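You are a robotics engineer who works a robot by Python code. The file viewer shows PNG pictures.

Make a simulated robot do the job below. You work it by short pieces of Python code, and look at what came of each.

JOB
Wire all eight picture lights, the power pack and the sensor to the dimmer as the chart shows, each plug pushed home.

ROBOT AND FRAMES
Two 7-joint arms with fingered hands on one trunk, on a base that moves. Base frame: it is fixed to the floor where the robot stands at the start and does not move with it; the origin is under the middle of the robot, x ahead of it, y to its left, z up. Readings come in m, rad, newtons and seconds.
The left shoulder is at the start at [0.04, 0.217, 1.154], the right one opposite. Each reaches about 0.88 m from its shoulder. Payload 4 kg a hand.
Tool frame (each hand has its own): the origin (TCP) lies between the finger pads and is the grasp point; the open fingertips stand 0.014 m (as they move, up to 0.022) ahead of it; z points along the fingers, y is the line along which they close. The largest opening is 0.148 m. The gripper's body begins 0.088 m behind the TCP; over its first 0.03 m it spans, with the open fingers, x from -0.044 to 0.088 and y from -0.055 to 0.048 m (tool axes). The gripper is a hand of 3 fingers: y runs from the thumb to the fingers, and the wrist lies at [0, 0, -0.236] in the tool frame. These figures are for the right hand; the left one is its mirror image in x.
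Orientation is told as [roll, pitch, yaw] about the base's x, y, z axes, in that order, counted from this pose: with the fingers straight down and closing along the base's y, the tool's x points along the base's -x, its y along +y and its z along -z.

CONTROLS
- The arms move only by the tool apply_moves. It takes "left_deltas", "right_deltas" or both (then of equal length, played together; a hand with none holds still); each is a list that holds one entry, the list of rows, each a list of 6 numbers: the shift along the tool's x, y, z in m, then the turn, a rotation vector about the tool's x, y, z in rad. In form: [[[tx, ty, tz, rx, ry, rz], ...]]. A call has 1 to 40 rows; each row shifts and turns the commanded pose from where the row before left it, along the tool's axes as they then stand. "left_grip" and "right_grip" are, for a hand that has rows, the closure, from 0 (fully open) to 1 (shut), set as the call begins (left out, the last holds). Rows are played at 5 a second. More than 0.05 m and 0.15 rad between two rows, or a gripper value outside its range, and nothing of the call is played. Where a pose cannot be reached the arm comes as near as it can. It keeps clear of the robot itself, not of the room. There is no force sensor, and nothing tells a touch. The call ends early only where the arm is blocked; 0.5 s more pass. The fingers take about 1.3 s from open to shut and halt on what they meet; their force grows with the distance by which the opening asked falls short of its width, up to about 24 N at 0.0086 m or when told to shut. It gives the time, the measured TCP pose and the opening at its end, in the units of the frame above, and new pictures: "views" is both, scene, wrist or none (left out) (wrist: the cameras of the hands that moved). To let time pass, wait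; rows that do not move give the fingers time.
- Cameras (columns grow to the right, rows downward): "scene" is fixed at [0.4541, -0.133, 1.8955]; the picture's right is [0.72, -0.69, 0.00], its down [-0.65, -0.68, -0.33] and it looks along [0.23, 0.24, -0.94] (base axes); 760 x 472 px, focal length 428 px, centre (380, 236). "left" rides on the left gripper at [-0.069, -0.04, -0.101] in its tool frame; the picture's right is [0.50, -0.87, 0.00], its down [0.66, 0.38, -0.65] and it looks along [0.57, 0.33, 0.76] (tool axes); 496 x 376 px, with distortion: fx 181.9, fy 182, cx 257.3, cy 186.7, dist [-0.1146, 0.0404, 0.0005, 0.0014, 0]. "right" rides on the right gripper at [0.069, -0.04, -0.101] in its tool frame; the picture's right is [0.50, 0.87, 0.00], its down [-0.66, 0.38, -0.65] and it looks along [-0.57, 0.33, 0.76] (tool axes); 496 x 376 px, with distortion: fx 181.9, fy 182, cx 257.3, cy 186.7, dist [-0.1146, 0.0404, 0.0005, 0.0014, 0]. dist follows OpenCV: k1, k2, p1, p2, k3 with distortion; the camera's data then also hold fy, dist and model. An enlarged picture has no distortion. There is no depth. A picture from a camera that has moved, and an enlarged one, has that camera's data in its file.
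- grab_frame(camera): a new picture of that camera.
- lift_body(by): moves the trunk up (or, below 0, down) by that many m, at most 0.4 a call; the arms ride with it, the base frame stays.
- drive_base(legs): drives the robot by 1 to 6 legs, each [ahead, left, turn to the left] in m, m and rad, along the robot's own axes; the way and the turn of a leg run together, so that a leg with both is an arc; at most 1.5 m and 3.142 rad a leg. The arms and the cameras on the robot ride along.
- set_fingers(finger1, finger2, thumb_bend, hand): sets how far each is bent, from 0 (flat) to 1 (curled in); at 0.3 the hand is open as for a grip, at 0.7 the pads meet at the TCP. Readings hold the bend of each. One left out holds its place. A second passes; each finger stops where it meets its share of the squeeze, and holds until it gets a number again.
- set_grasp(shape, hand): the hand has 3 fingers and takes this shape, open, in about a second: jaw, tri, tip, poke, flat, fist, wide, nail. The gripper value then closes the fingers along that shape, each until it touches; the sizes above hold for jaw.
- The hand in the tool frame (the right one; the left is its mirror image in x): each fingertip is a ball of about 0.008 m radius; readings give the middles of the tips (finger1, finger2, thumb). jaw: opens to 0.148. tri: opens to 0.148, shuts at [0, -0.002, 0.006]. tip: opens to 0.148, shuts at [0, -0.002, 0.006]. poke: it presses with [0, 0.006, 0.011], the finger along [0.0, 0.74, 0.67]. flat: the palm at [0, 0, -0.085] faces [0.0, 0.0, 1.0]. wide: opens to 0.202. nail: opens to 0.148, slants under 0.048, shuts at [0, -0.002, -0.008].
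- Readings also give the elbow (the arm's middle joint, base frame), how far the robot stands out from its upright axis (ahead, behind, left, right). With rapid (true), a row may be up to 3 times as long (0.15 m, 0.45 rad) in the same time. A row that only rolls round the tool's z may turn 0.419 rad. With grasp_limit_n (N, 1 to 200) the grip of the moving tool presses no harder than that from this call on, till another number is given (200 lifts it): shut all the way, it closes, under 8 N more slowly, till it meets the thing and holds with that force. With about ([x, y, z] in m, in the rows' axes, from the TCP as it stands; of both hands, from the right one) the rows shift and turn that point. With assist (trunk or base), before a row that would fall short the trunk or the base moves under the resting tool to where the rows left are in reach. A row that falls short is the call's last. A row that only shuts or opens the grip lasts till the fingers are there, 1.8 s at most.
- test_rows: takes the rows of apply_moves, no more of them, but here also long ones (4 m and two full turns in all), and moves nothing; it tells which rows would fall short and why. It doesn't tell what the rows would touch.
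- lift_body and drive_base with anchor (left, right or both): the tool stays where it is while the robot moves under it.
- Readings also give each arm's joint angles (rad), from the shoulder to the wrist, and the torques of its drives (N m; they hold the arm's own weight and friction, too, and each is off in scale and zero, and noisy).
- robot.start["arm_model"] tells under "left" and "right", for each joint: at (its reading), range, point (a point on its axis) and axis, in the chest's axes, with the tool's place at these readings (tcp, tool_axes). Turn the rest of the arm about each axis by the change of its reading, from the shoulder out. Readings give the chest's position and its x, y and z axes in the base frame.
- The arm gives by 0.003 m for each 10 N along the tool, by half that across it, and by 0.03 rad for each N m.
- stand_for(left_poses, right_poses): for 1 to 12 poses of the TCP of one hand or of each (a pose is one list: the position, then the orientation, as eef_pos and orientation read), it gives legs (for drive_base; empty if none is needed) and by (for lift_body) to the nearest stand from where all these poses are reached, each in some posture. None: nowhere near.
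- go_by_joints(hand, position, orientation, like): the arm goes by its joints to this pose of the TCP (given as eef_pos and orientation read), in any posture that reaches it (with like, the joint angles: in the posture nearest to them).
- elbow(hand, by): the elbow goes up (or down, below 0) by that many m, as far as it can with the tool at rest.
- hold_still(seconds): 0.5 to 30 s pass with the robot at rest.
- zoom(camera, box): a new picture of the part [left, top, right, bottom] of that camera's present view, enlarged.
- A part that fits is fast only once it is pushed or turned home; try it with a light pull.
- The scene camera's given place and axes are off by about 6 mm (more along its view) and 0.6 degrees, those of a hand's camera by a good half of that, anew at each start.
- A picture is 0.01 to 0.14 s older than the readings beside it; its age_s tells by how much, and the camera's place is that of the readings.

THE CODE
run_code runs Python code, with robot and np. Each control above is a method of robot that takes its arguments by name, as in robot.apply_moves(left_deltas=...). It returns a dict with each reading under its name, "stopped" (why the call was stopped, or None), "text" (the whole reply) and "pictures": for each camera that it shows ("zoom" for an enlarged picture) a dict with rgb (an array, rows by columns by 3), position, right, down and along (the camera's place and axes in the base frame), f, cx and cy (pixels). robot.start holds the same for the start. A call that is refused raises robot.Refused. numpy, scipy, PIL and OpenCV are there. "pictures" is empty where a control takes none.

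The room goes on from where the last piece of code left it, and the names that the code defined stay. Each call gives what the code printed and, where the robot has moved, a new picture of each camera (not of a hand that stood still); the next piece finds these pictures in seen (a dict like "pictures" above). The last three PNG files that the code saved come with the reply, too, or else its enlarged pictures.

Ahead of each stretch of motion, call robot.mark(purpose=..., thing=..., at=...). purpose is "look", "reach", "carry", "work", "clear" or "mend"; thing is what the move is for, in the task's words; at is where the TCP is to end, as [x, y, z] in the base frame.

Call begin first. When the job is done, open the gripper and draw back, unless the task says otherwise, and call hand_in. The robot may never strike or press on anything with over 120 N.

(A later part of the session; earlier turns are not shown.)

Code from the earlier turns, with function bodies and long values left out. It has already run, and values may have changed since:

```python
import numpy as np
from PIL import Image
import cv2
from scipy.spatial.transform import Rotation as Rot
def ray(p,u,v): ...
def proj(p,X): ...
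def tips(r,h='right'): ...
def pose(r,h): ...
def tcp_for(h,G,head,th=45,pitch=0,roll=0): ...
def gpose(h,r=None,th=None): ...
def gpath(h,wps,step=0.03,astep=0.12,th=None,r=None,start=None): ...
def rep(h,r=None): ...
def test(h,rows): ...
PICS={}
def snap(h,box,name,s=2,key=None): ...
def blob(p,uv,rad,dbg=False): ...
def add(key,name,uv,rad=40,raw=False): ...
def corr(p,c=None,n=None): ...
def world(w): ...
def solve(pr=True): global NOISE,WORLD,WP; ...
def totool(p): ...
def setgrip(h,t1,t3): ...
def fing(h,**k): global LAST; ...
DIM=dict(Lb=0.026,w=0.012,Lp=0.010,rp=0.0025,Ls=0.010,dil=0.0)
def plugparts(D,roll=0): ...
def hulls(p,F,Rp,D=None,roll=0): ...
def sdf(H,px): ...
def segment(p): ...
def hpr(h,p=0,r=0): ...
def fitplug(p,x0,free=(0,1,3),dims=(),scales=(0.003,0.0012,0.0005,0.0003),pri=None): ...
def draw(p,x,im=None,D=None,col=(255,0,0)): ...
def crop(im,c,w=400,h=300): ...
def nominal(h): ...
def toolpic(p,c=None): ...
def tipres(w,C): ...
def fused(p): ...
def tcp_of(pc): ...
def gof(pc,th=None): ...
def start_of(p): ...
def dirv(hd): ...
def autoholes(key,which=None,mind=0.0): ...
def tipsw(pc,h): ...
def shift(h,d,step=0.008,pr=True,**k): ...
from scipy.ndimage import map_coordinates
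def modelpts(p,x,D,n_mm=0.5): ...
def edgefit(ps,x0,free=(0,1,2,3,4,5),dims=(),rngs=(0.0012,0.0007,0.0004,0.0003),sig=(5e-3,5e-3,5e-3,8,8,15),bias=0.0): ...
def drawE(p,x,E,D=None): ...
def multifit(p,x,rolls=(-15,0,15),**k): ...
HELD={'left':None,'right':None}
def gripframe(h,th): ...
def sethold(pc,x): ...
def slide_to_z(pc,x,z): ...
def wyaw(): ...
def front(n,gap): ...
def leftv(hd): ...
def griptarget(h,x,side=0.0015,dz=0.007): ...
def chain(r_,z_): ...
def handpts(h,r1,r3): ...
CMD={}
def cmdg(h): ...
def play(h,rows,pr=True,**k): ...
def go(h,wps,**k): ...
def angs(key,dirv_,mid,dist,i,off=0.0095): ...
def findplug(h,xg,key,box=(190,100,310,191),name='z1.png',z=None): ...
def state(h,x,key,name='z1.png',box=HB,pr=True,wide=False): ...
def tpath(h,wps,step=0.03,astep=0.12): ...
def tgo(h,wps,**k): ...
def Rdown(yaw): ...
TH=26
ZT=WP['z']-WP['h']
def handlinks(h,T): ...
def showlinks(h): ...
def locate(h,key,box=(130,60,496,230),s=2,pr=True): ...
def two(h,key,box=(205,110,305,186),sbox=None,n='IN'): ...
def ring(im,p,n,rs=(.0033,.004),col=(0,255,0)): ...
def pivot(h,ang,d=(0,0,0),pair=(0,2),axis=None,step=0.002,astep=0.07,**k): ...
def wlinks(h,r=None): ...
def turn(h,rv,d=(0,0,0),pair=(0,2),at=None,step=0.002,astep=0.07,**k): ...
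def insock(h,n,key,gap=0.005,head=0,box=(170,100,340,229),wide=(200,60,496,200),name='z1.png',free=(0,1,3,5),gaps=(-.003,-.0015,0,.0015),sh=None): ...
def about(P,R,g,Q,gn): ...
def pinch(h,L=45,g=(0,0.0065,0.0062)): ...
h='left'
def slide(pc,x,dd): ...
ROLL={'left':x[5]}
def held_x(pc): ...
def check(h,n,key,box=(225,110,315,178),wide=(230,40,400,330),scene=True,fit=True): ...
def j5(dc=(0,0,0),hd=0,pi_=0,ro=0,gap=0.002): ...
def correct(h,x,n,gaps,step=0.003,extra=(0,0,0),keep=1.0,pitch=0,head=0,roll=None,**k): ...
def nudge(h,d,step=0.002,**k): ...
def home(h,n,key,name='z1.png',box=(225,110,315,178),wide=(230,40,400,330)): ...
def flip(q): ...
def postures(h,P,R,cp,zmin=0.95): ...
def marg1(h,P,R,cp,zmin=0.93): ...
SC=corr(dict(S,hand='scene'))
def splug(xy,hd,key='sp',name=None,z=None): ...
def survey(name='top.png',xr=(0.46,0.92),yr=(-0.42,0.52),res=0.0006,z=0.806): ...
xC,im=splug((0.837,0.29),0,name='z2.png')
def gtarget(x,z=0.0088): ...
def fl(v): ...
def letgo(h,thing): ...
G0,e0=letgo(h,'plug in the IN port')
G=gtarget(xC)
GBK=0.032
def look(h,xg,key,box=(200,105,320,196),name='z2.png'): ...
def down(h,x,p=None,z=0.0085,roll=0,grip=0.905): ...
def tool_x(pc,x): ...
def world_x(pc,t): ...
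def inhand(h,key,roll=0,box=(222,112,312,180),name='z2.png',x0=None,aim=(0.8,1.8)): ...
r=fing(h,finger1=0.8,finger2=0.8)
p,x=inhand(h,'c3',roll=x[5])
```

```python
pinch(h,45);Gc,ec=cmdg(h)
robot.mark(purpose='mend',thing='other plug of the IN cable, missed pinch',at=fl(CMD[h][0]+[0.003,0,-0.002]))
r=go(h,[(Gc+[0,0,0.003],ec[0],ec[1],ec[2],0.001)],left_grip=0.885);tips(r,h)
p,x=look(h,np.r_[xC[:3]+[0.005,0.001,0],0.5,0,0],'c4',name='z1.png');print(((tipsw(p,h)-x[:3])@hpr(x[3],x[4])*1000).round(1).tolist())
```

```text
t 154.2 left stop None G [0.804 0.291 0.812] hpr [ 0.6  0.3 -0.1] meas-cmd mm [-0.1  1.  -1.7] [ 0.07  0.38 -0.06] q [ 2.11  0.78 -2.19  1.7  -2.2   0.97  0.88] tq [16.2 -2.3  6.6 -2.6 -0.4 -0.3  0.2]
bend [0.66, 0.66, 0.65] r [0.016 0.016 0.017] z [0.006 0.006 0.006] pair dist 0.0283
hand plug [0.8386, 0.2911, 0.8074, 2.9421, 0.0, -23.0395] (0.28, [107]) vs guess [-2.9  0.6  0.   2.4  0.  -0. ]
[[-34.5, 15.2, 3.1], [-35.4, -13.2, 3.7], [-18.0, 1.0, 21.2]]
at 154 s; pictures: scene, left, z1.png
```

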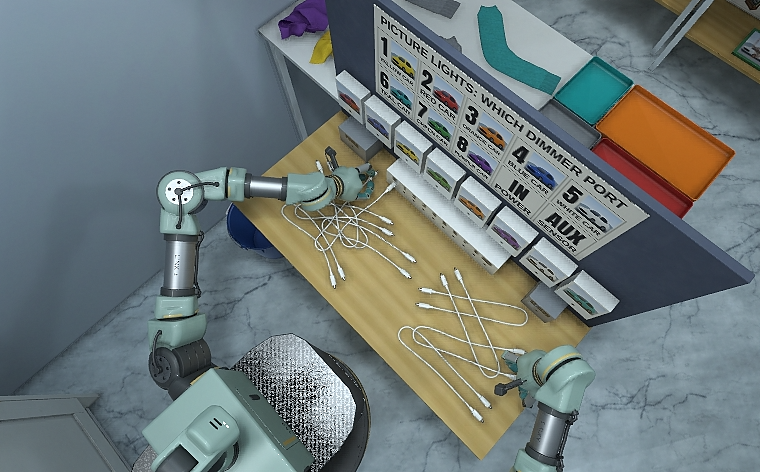

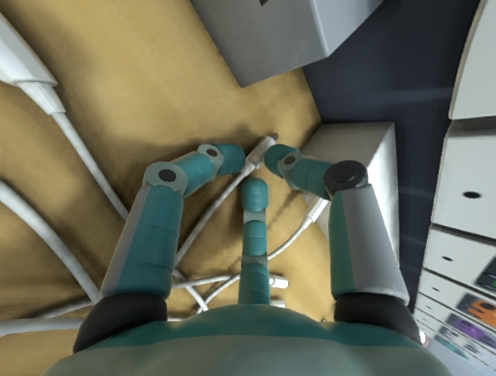

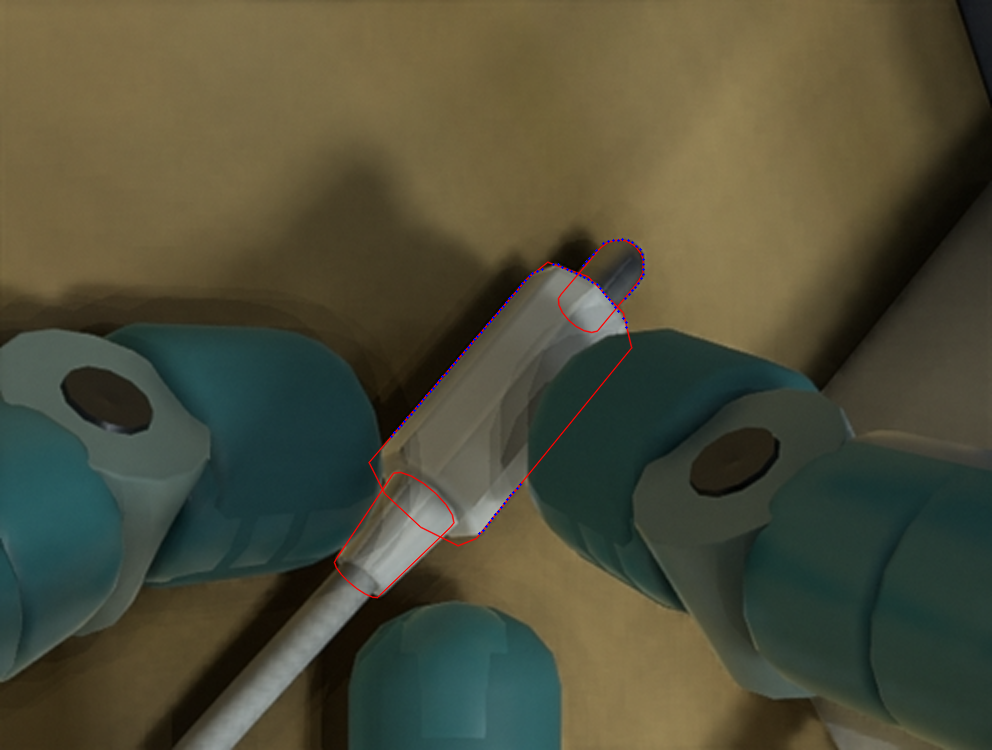

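```python
Gc,ec=cmdg(h)
r=go(h,[(Gc+[0,-0.0006,-0.0042],ec[0]+1,ec[1],ec[2],0.0015)]);print(r['left_fingertips'])
r=fing(h,finger1=0.70,finger2=0.70);print(r['left_fingertips'])
p,x=look(h,x,'c5',name='z1.png');print(((tipsw(p,h)-x[:3])@hpr(x[3],x[4])*1000).round(1).tolist())
```

```text
t 155.2 left stop None G [0.805 0.29  0.809] hpr [ 1.6 -0.1 -0.1] meas-cmd mm [ 0.8  0.7 -0.3] [ 0.05 -0.02 -0.06] q [ 2.1   0.77 -2.19  1.7  -2.23  0.98  0.92] tq [14.1 -2.8  5.3 -2.2 -0.2 -0.   0.2]
[[-0.0145, 0.0079, 0.0058], [0.0136, 0.0068, 0.0063], [-0.0005, -0.0169, 0.0057]]
bend [0.7, 0.67, 0.65] r [0.007 0.012 0.017] z [0.008 0.007 0.006] pair dist 0.021
[[-0.0065, 0.0031, 0.008], [0.0113, 0.0041, 0.0075], [-0.0005, -0.0169, 0.0057]]
hand plug [0.8407, 0.2887, 0.8074, 1.8454, 0.0, 7.669] (0.35, [80]) vs guess [ 2.1 -2.3  0.  -1.1  0.   0. ]
[[-31.9, 8.9, 1.0], [-33.0, -8.9, 0.7], [-19.4, 2.9, 16.8]]
at 156 s; pictures: scene, left, z1.png
```

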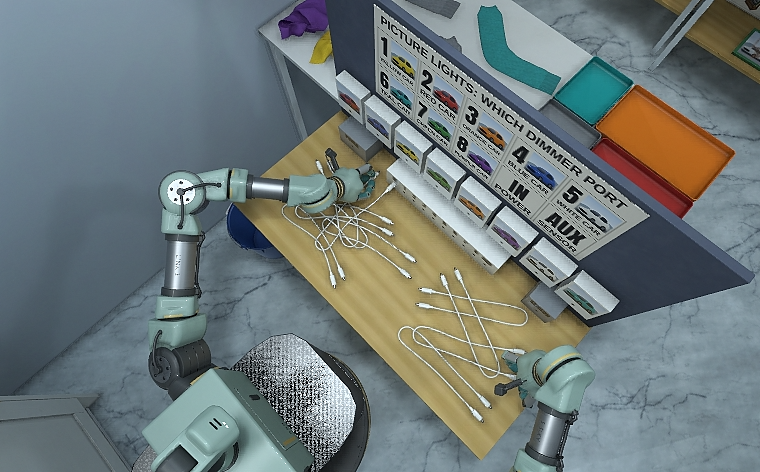

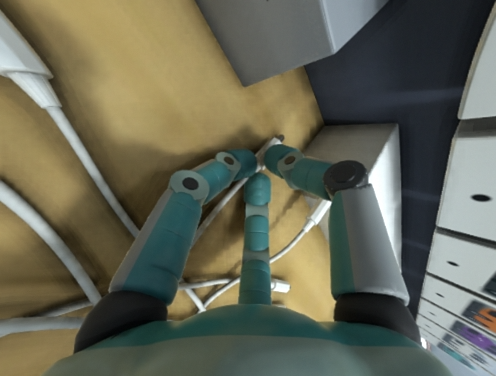

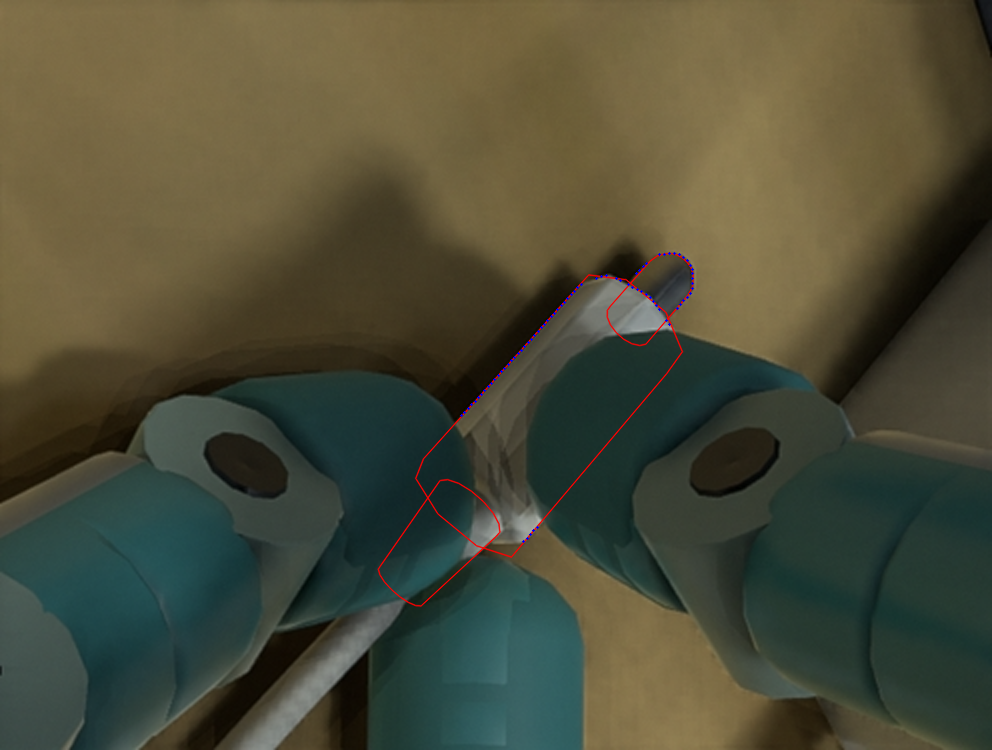

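```python
r=fing(h,finger1=0.8,finger2=0.8);print(r['left_fingertips'])
Gc,ec=cmdg(h)
robot.mark(purpose='carry',thing='other plug of the IN cable to the power pack',at=fl(front('POWER',0.008)-[0.03,0,0]))
r=go(h,[(Gc+[-0.008,0.002,0.016],ec[0],ec[1],ec[2],0.005)]);print(r['left_fingertips'])
p,x=inhand(h,'c6',roll=x[5])
```

```text
bend [0.69, 0.71, 0.65] r [0.009 0.007 0.017] z [0.007 0.004 0.006] pair dist 0.021
[[-0.0085, 0.0025, 0.0066], [0.0068, 0.0006, 0.0039], [-0.0005, -0.0169, 0.0057]]
t 158.3 left stop None G [0.796 0.291 0.823] hpr [ 1.6 -0.1 -0.2] meas-cmd mm [-0.3 -0.2 -2.6] [ 0.05  0.04 -0.12] q [ 2.14  0.78 -2.19  1.73 -2.21  1.01  0.89] tq [16.1 -3.3  6.7 -2.4 -0.5 -0.3  0.2]
[[-0.0085, 0.0025, 0.0066], [0.0069, 0.0021, 0.0042], [-0.0005, -0.0169, 0.0057]]
in hand: yaw,pitch [-2.4  0.1] fit (0.33, [94]) slid -9.2 tips [[-31.5, 7.7, 1.3], [-32.3, -7.7, 3.3], [-18.1, 0.3, 15.7]] low point 16.6
at 158 s; pictures: scene, left, z2.png
```

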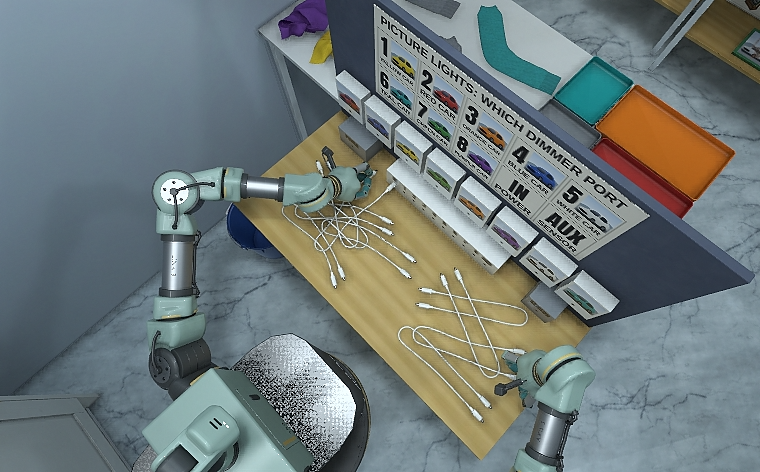

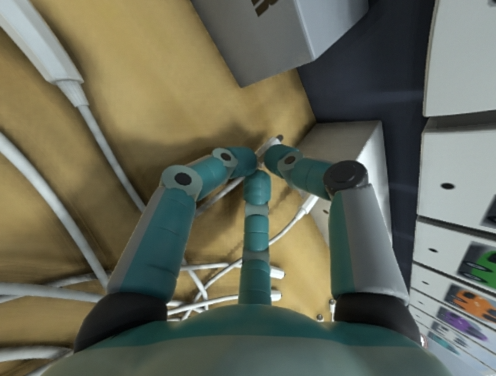

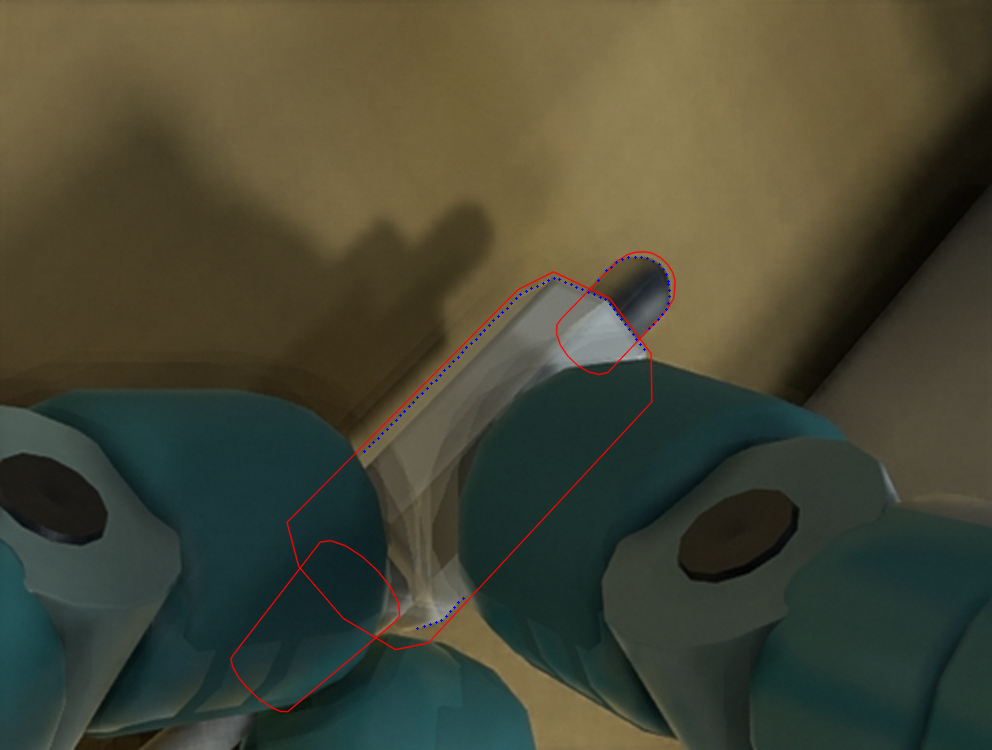

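```python
xf=slide(p,x,0.0092);print(xf,(((tipsw(p,h)-xf[:3])@hpr(xf[3],xf[4]))*1000).round(1).tolist())
uv=proj(SC,x[:3])[0];b=corr(snap('scene',[uv[0]-22,uv[1]-12,uv[0]+14,uv[1]+16],None,s=2,key='c6s'))
im=draw(b,x);draw(b,xf,im,col=(0,255,0));Image.fromarray(im).save('z1.png')
Image.fromarray(snap(h,(180,120,300,230),None,s=2)['rgb']).save('z2.png')
```

```text
[ 0.837  0.288  0.817 -0.836  0.04  28.047] [[-36.5, 11.6, 7.9], [-37.3, -3.9, 9.9], [-23.1, 4.2, 22.3]]
at 158 s; pictures: z1.png, z2.png
```

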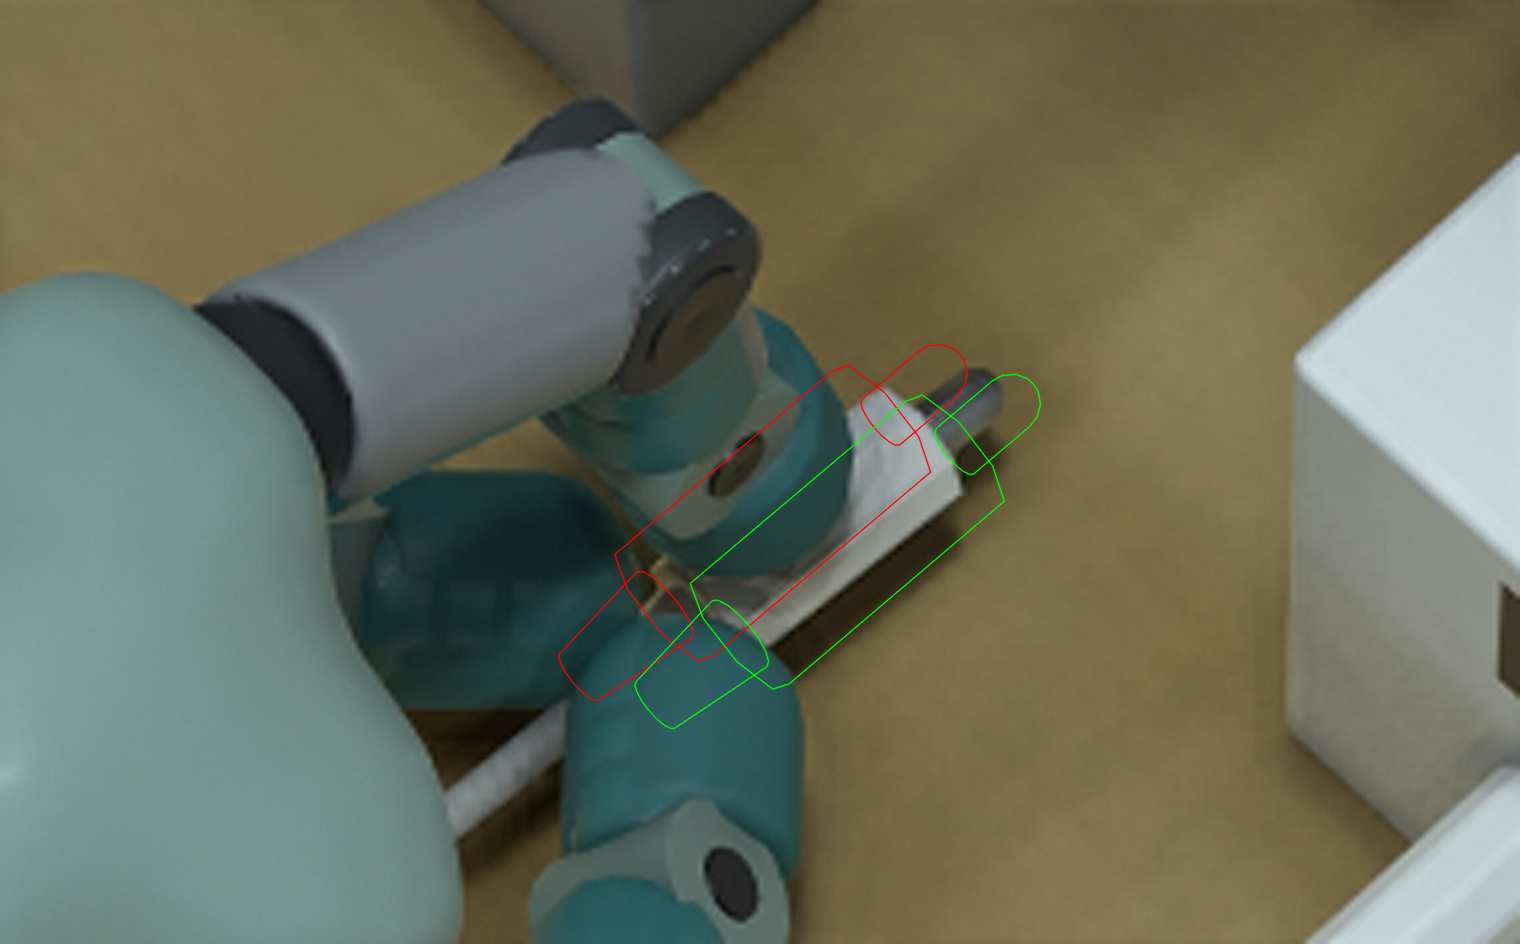

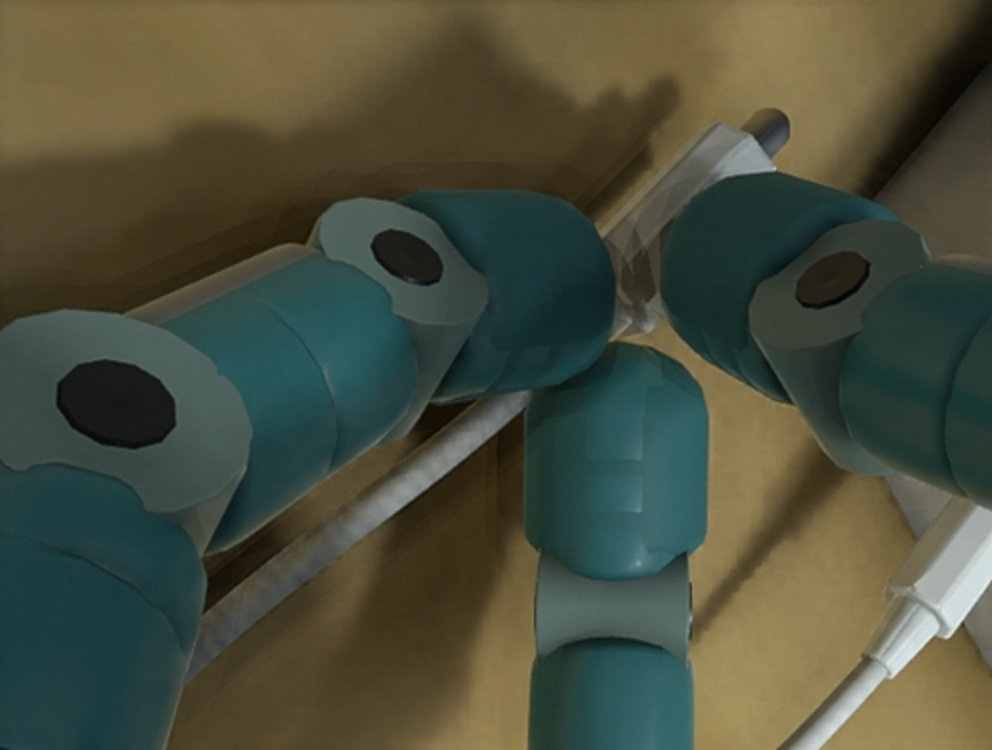

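```python
pinch(h,45);Gc,ec=cmdg(h)
robot.mark(purpose='mend',thing='other plug of the IN cable, insecure pinch',at=fl(CMD[h][0]+[-0.004,0.002,-0.012]))
r=go(h,[(Gc+[-0.004,0.002,-0.011],ec[0],ec[1],ec[2],0.004)])
Gc,ec=cmdg(h);r=go(h,[(Gc+[0,0,0.002],ec[0],ec[1],ec[2],0.0006)],left_grip=0.855);tips(r,h)
p,x=look(h,np.r_[0.829,0.291,ZT+.006,0,0,0],'c7',name='z1.png');print(((tipsw(p,h)-x[:3])@hpr(x[3],x[4])*1000).round(1).tolist())
```

```text
t 159.4 left stop None G [0.793 0.293 0.813] hpr [ 1.6 -0.1 -0.2] meas-cmd mm [ 0.6  0.1 -1.3] [ 0.05  0.04 -0.12] q [ 2.12  0.8  -2.19  1.75 -2.25  1.01  0.92] tq [15.1 -2.7  6.7 -2.6 -0.5 -0.4  0.2]
t 160.6 left stop None G [0.792 0.294 0.814] hpr [ 1.6 -0.1 -0.1] meas-cmd mm [-0.5  0.8 -1.9] [ 0.04  0.04 -0.  ] q [ 2.12  0.8  -2.19  1.75 -2.24  1.01  0.91] tq [16.1 -2.5  6.7 -2.9 -0.4 -0.3  0.1]
bend [0.64, 0.64, 0.64] r [0.019 0.019 0.019] z [0.006 0.007 0.006] pair dist 0.0321
hand plug [0.8332, 0.2904, 0.8074, -4.9994, 0.0, 14.3881] (0.36, [97]) vs guess [ 4.2 -0.6  0.  -5.   0.   0. ]
[[-45.5, 14.9, 4.6], [-40.4, -16.6, 4.2], [-23.7, 2.4, 24.6]]
at 161 s; pictures: scene, left, z1.png
```

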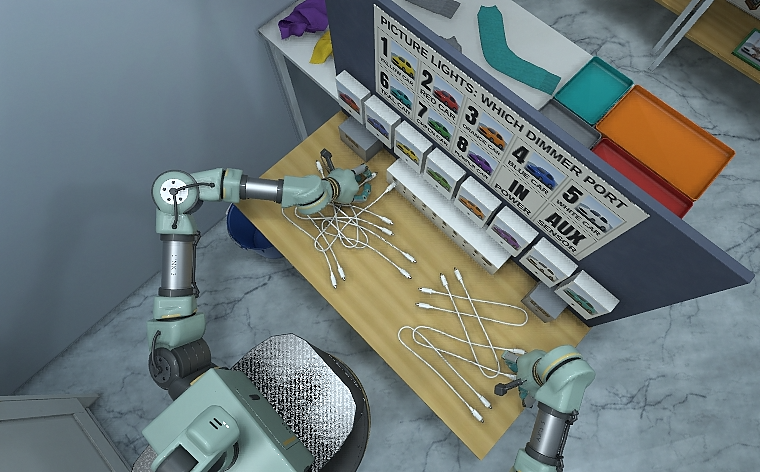

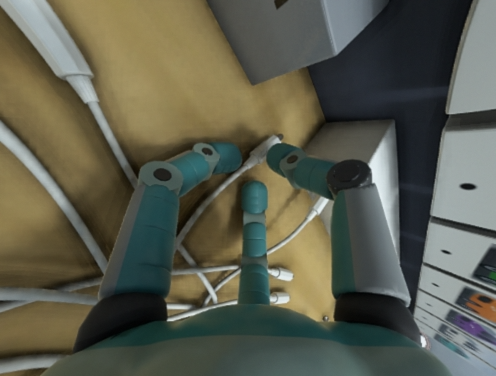

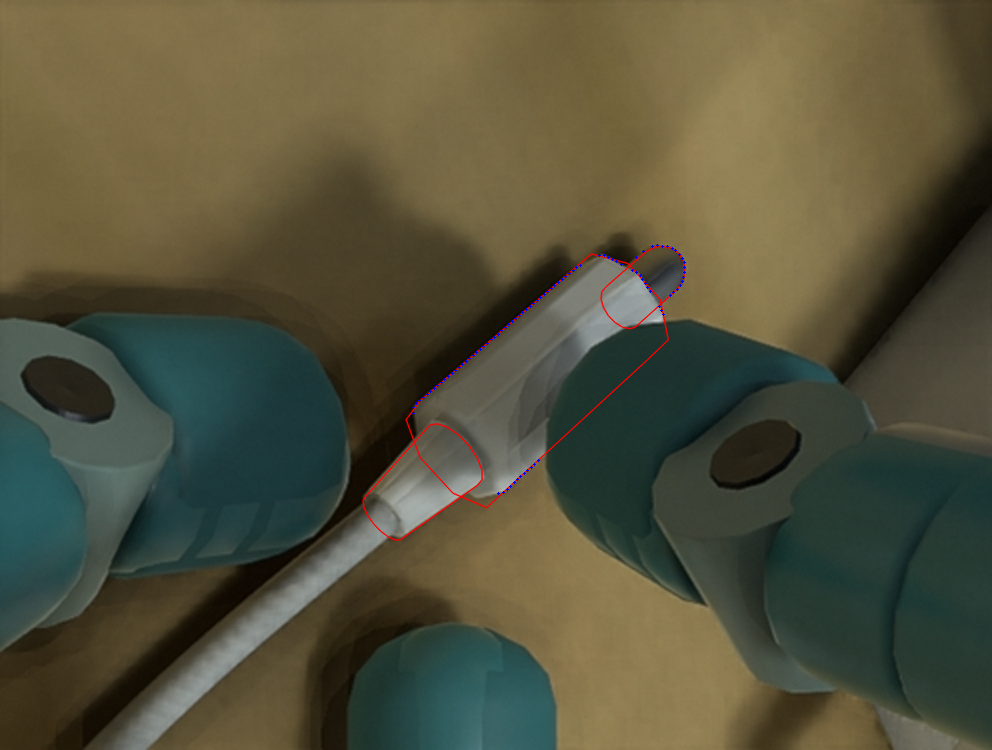

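```python
GBK=0.0243
Gc,ec=cmdg(h);Gm,em=gof(p);off=0.8*(Gc-Gm);eo=ec-em;G=gtarget(x,0.0088)+off;a=(x[3]+eo[0],eo[1],eo[2])
r=go(h,[(G+[0,0,0.003]-0.002*dirv(x[3]),*a,0.006),(G,*a,0.002)])
p,x=look(h,x,'c8',name=None);print(((tipsw(p,h)-x[:3])@hpr(x[3],x[4])*1000).round(1).tolist())
r=fing(h,finger1=0.8,finger2=0.8);print(r['left_fingertips'])
p=fused(snap(h,(222,112,312,180),'z1.png',s=2,key='c9'))
uv=proj(SC,x[:3])[0];b=corr(snap('scene',[uv[0]-22,uv[1]-12,uv[0]+14,uv[1]+16],None,s=1,key='c9s'));Image.fromarray(draw(b,x)).save('z2.png')
```

```text
t 161.8 left stop None G [0.809 0.292 0.811] hpr [-5.3  0.1  0.1] meas-cmd mm [ 0.  -0.4 -0.8] [-0.17  0.18  0.08] q [ 2.09  0.8  -2.18  1.66 -2.1   0.88  0.73] tq [15.2 -3.3  6.7 -2.9 -0.4 -0.5  0.2]
hand plug [0.8338, 0.2901, 0.8074, -5.1722, 0.0, -24.4672] (0.2, [106]) vs guess [ 0.7 -0.3  0.  -0.2  0.  -0. ]
[[-26.8, 16.1, 2.4], [-26.3, -16.2, 1.0], [-7.4, 0.6, 21.3]]
bend [0.72, 0.74, 0.64] r [0.006 0.005 0.019] z [ 0.002 -0.002  0.006] pair dist 0.0203
[[-0.0058, 0.0006, 0.0015], [0.0041, -0.003, -0.0022], [-0.0007, -0.0185, 0.006]]
at 163 s; pictures: scene, left, z1.png, z2.png
```

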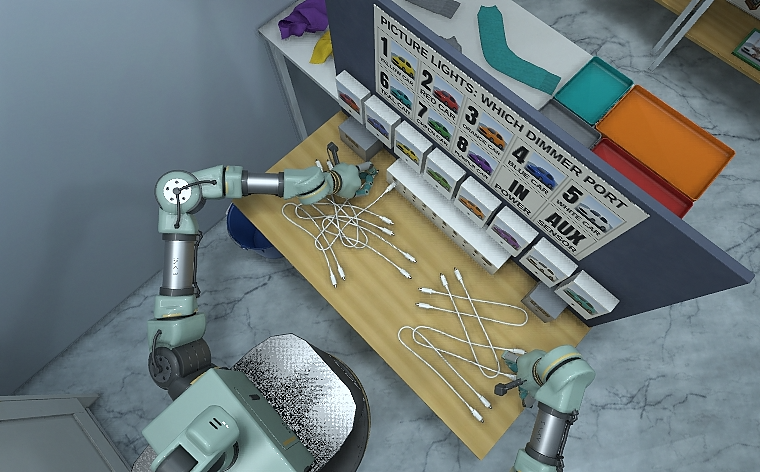

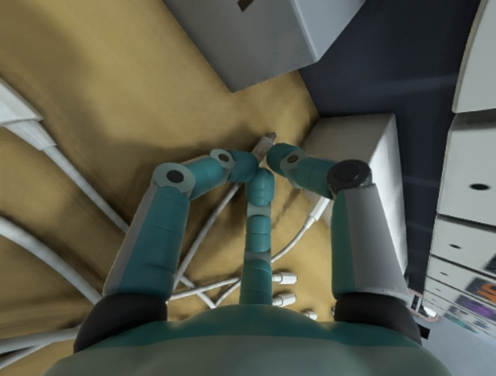

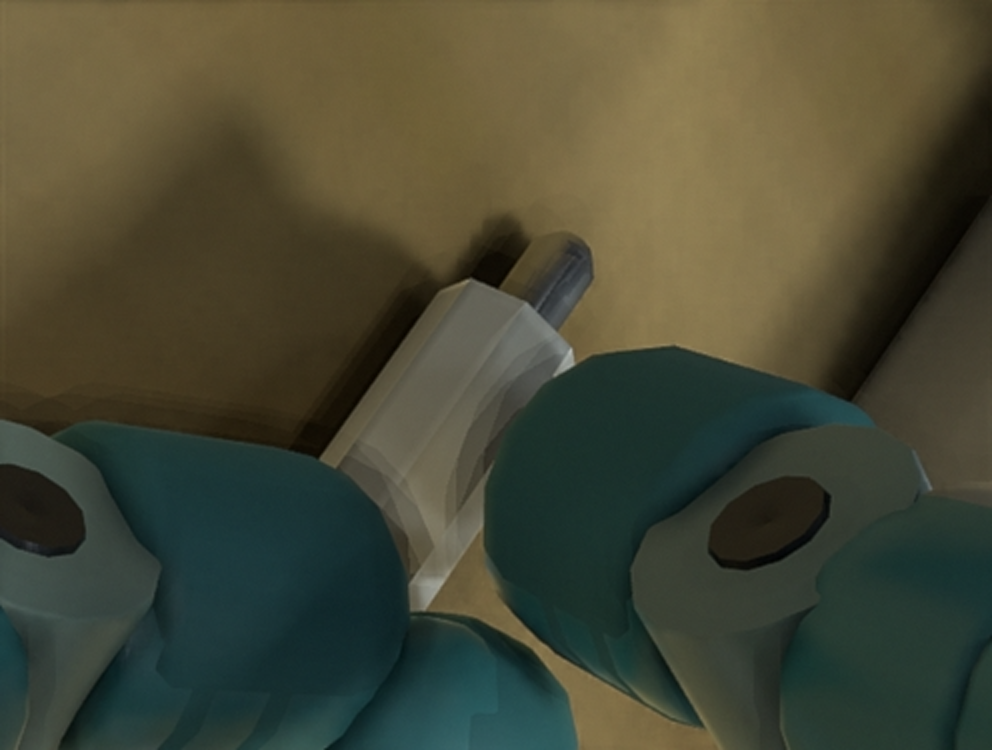

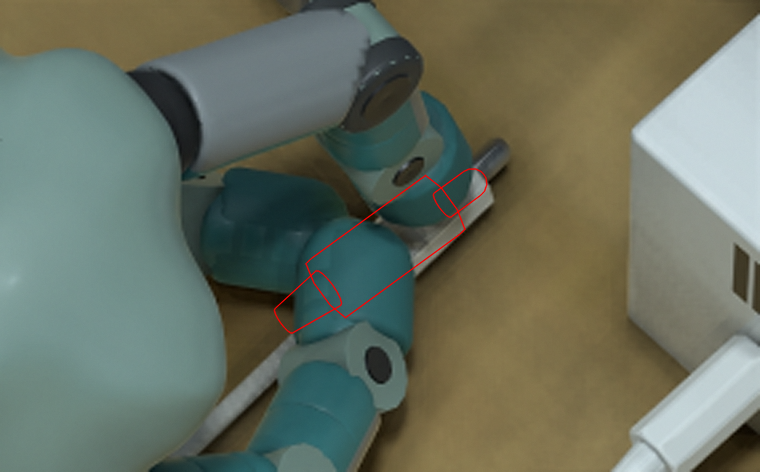

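```python
pinch(h,45);Gc,ec=cmdg(h);GBK=0.0335
robot.mark(purpose='mend',thing='other plug of the IN cable, missed pinch',at=fl(CMD[h][0]+[-0.004,0,-0.002]))
r=go(h,[(Gc+[0,0,0.003],ec[0],ec[1],ec[2],0.001),(Gc+[-0.006,0,0.003],ec[0],ec[1],ec[2],0.003)],left_grip=0.87);tips(r,h)
p,x=look(h,np.r_[0.838,0.290,ZT+.006,-3,0,0],'c10',name='z1.png');print(((tipsw(p,h)-x[:3])@hpr(x[3],x[4])*1000).round(1).tolist())
```

```text
t 164.3 left stop None G [0.803 0.292 0.814] hpr [-5.1  0.3  0. ] meas-cmd mm [ 0.2  0.  -0.6] [-0.06  0.3  -0.03] q [ 2.1   0.81 -2.18  1.68 -2.11  0.89  0.74] tq [16.  -2.9  6.7 -2.7 -0.3 -0.4  0.1]
bend [0.65, 0.65, 0.65] r [0.017 0.017 0.018] z [0.006 0.006 0.006] pair dist 0.0303
hand plug [0.8406, 0.2918, 0.8074, 1.406, 0.0, 5.7285] (0.17, [116]) vs guess [2.6 1.8 0.  4.4 0.  0. ]
[[-37.4, 16.8, 4.5], [-40.7, -12.8, 4.7], [-20.6, -0.0, 23.2]]
at 164 s; pictures: scene, left, z1.png
```

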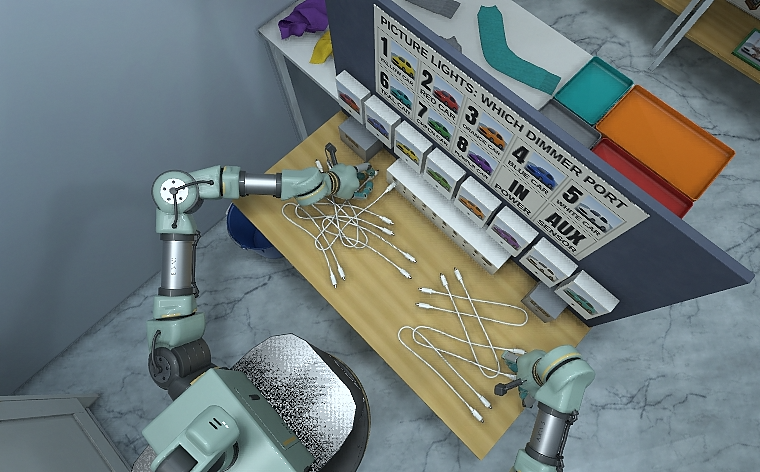

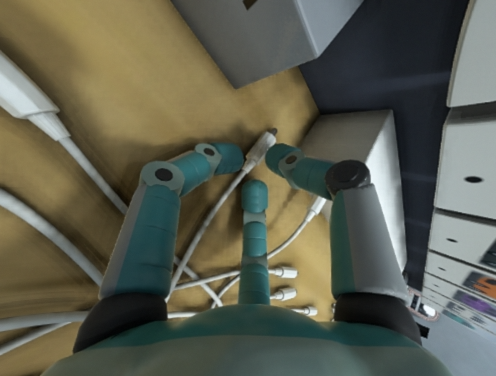

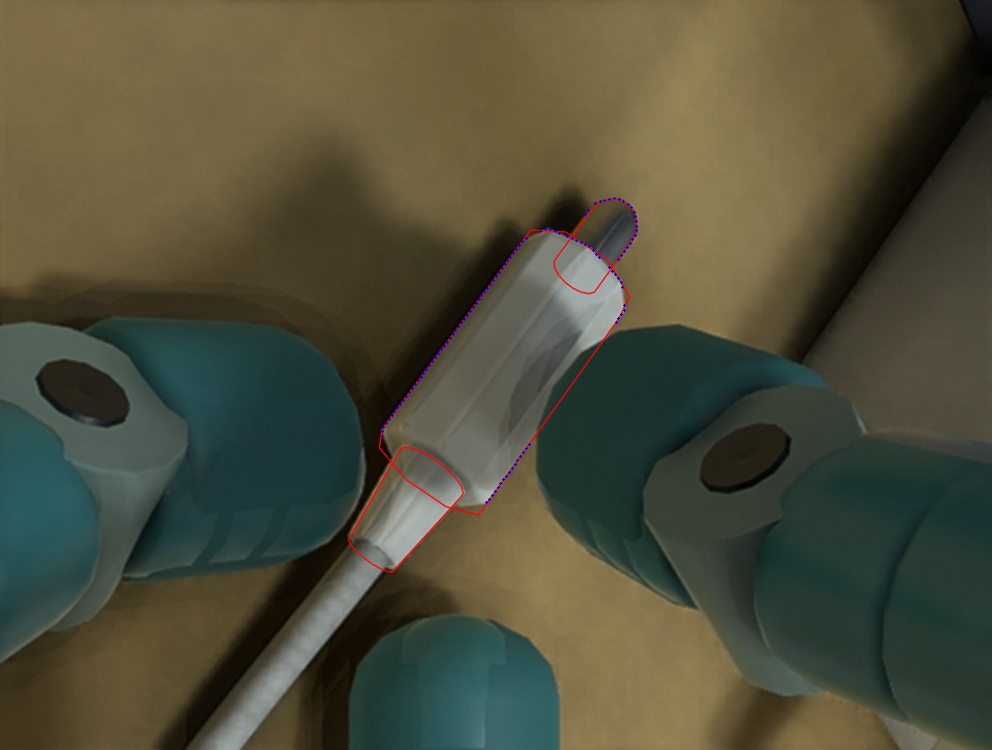

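```python
Gc,ec=cmdg(h);Gm,em=gof(p);off=0.8*(Gc-Gm);eo=ec-em;G=gtarget(x,0.0068)+off;a=(x[3]+eo[0],eo[1],eo[2])
r=go(h,[(G+[0,0,0.004],*a,0.005),(G,*a,0.002)],left_grip=0.885);print(r['left_fingertips'])
p,x=look(h,x,'c11',name=None);print(((tipsw(p,h)-x[:3])@hpr(x[3],x[4])*1000).round(1).tolist())
r=fing(h,finger1=0.8,finger2=0.8);print(r['left_fingertips'])
def sdepth(h,p,x,key,name='z1.png',n=None,rng=(-0.008,0.0081),show=True):
    """slide the plug along the hand camera's ray till it fits the scene camera's picture"""
    uv=proj(SC,x[:3])[0];b=corr(snap('scene',[uv[0]-20,uv[1]-12,uv[0]+16,uv[1]+14],None,s=2,key=key))
    if n is not None:
        PICS[key]['hand']='scene';H=autoholes(key,[n])
        if H:
            o,d=ray(b,*H[0][1]);X=WORLD[n];e=(X-o)-d*((X-o)@d);b['position']=b['position']+e;print('scene shift',(e*1000).round(1),end=' ')
    lab=cv2.GaussianBlur(cv2.cvtColor(b['rgb'].astype(np.float32)/255,cv2.COLOR_RGB2Lab),(0,0),2.5);ok=segment(b)[1];sc=[];ds=np.arange(*rng,0.0002)
    for dd in ds:
        xx=slide(p,x,dd);(pt,nn,j),mpp=modelpts(b,xx,DIM);w=0.0004/mpp
        f=proj(b,xx[:3])[0];bk=proj(b,xx[:3]-0.024*hpr(xx[3],xx[4])[:,0])[0];k=((pt-bk)@(f-bk))>0
        g=lambda q:np.stack([map_coordinates(lab[...,c],[q[:,1]-.5,q[:,0]-.5],order=1,mode='nearest') for c in range(3)],-1)
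        A,B=g(pt-nn*w),g(pt+nn*w);qi=np.clip((pt-nn*w).astype(int),0,[ok.shape[1]-1,ok.shape[0]-1]);qo=np.clip((pt+nn*w).astype(int),0,[ok.shape[1]-1,ok.shape[0]-1])
        k&=ok[qi[:,1],qi[:,0]]&ok[qo[:,1],qo[:,0]];e=np.where(j==0,np.clip(A[:,0]-B[:,0],0,20),np.clip(np.abs(A[:,0]-B[:,0]),0,10))+np.clip(B[:,2]-A[:,2],0,10)
        sc.append((e*k).sum())
    sc=np.array(sc);i=sc.argmax();xx=slide(p,x,ds[i]);print('scene slide mm',round(ds[i]*1000,1),'score',round(sc[i]),'median',round(np.median(sc)))
    im=draw(b,xx)
    if n:ring(im,b,n)
    c=proj(b,xx[:3])[0].astype(int);im=im[max(0,c[1]-330):c[1]+380,max(0,c[0]-520):c[0]+330]
    if name:Image.fromarray(im).save(name)
    return xx,im
p,x=inhand(h,'c12',roll=x[5]);x,im=sdepth(h,p,x,'c12s');print(x,(((tipsw(p,h)-x[:3])@hpr(x[3],x[4]))*1000).round(1).tolist())
```

```text
t 165.3 left stop None G [0.807 0.289 0.809] hpr [ 1.4  0.1 -0.1] meas-cmd mm [-0.5 -1.1 -0.2] [-0.04  0.38 -0.16] q [ 2.09  0.77 -2.19  1.69 -2.21  0.98  0.89] tq [14.7 -2.2  5.9 -2.1 -0.3 -0.3  0.2]
[[-0.0142, 0.0083, 0.0053], [0.014, 0.0079, 0.0059], [0.0, -0.0167, 0.007]]
hand plug [0.8401, 0.2908, 0.8074, 1.2669, 0.0, -23.7384] (0.27, [105]) vs guess [-0.6 -1.   0.  -0.1  0.  -0. ]
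[[-35.6, 14.2, 0.8], [-34.8, -14.0, 0.7], [-16.7, 0.1, 17.3]]
bend [0.72, 0.72, 0.65] r [0.008 0.008 0.017] z [0.001 0.002 0.007] pair dist 0.0213
[[-0.0074, 0.0025, 0.0014], [0.0074, 0.002, 0.0018], [0.0, -0.0167, 0.007]]
in hand: yaw,pitch [-11.2  14.7] fit (0.12, [58]) slid 7.7 tips [[-43.0, 6.6, 2.2], [-39.6, -7.7, 3.1], [-27.4, 2.8, 16.2]] low point -6.7
scene slide mm -6.8 score 815 median 129
[ 0.842  0.289  0.806 -9.783 14.978 15.838] [[-37.8, 4.3, -1.6], [-34.4, -10.1, -0.6], [-22.2, 0.5, 12.5]]
at 166 s; pictures: scene, left, z2.png, z1.png
```

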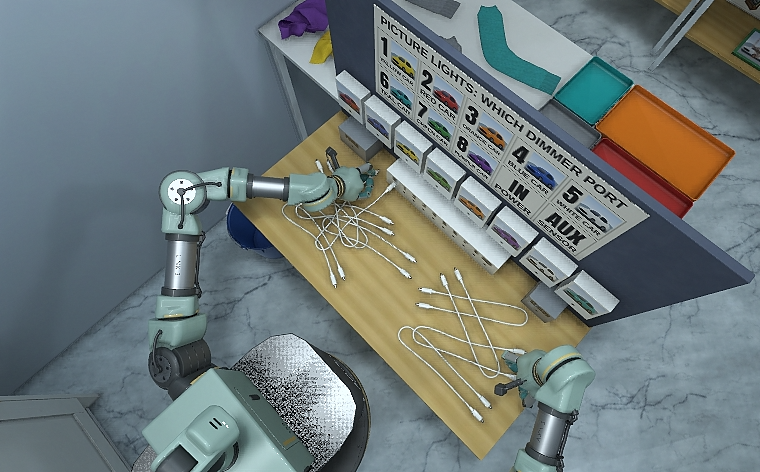

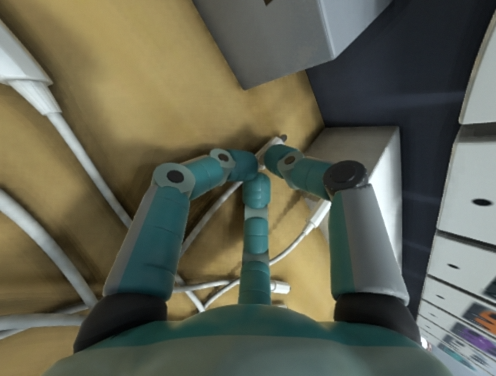

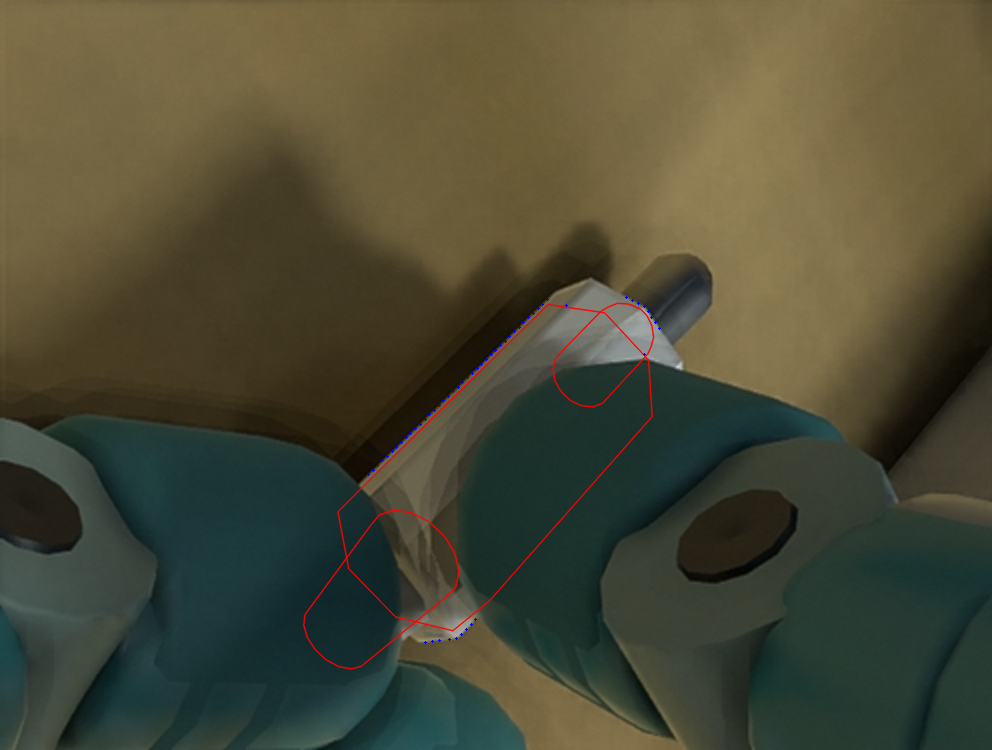

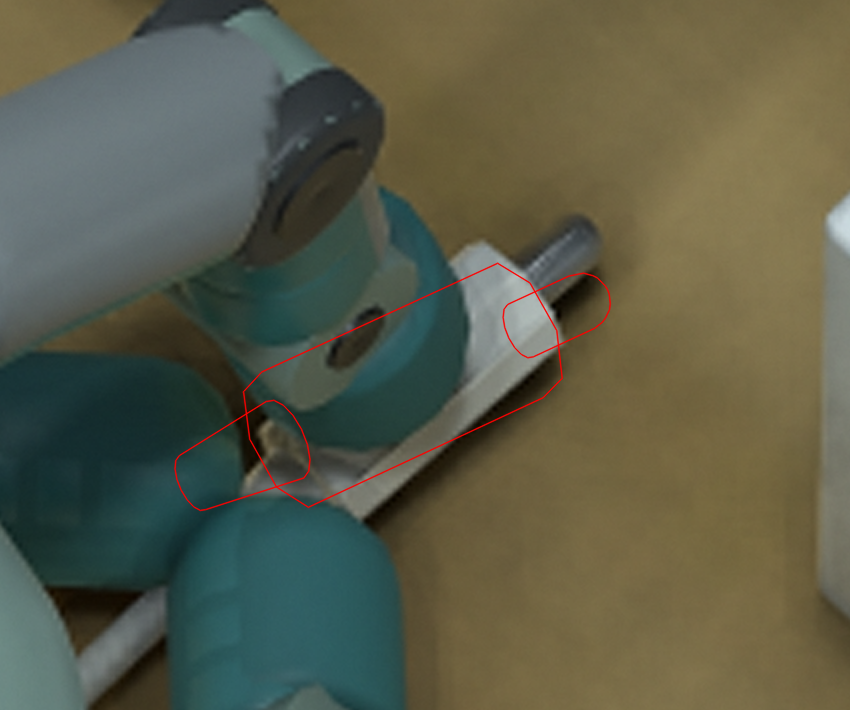

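```python
b=corr(PICS['c12s']);R_=[]
for dx in(0,0.002,0.004):
  for pi_ in(-5,0,5):
    for ro in(-20,0):R_.append(edgefit([p,b],np.r_[0.840+dx,0.2905,ZT+.007,1.3,pi_,ro],sig=(3e-3,3e-3,3e-3,5,8,25),rngs=(0.002,0.0012,0.0007,0.0004)))
R_.sort(key=lambda a:(a[2][0]+.1)/sum(a[2][1])**2)
for a in R_[:4]:print(a[0],a[2][:2])
x,D,e,E=R_[0];print((((tipsw(p,h)-x[:3])@hpr(x[3],x[4]))*1000).round(1).tolist(),'axis z at F, at 33 behind',(x[2]-ZT)*1e3,(x[2]+.033*np.sin(np.radians(x[4]))-ZT)*1e3)
Image.fromarray(drawE(p,x,E[0])).save('z1.png');Image.fromarray(drawE(b,x,E[1])).save('z2.png')
Image.fromarray(snap(h,(150,120,300,234),None,s=2)['rgb']).save('z3.png')
```

```text
[  0.843   0.29    0.809  -0.814  -2.576 -20.154] (0.67, [91, 115])
[  0.843   0.29    0.809  -0.815  -2.579 -20.163] (0.67, [91, 115])
[  0.843   0.29    0.809  -0.815  -2.578 -20.156] (0.68, [91, 115])
[  0.843   0.29    0.809  -0.816  -2.58  -20.163] (0.68, [91, 115])
[[-36.7, 8.5, 6.3], [-35.5, -6.3, 6.4], [-18.4, 1.8, 15.1]] axis z at F, at 33 behind 7.725732025801513 6.242587988694703
at 166 s; pictures: z1.png, z2.png, z3.png
```

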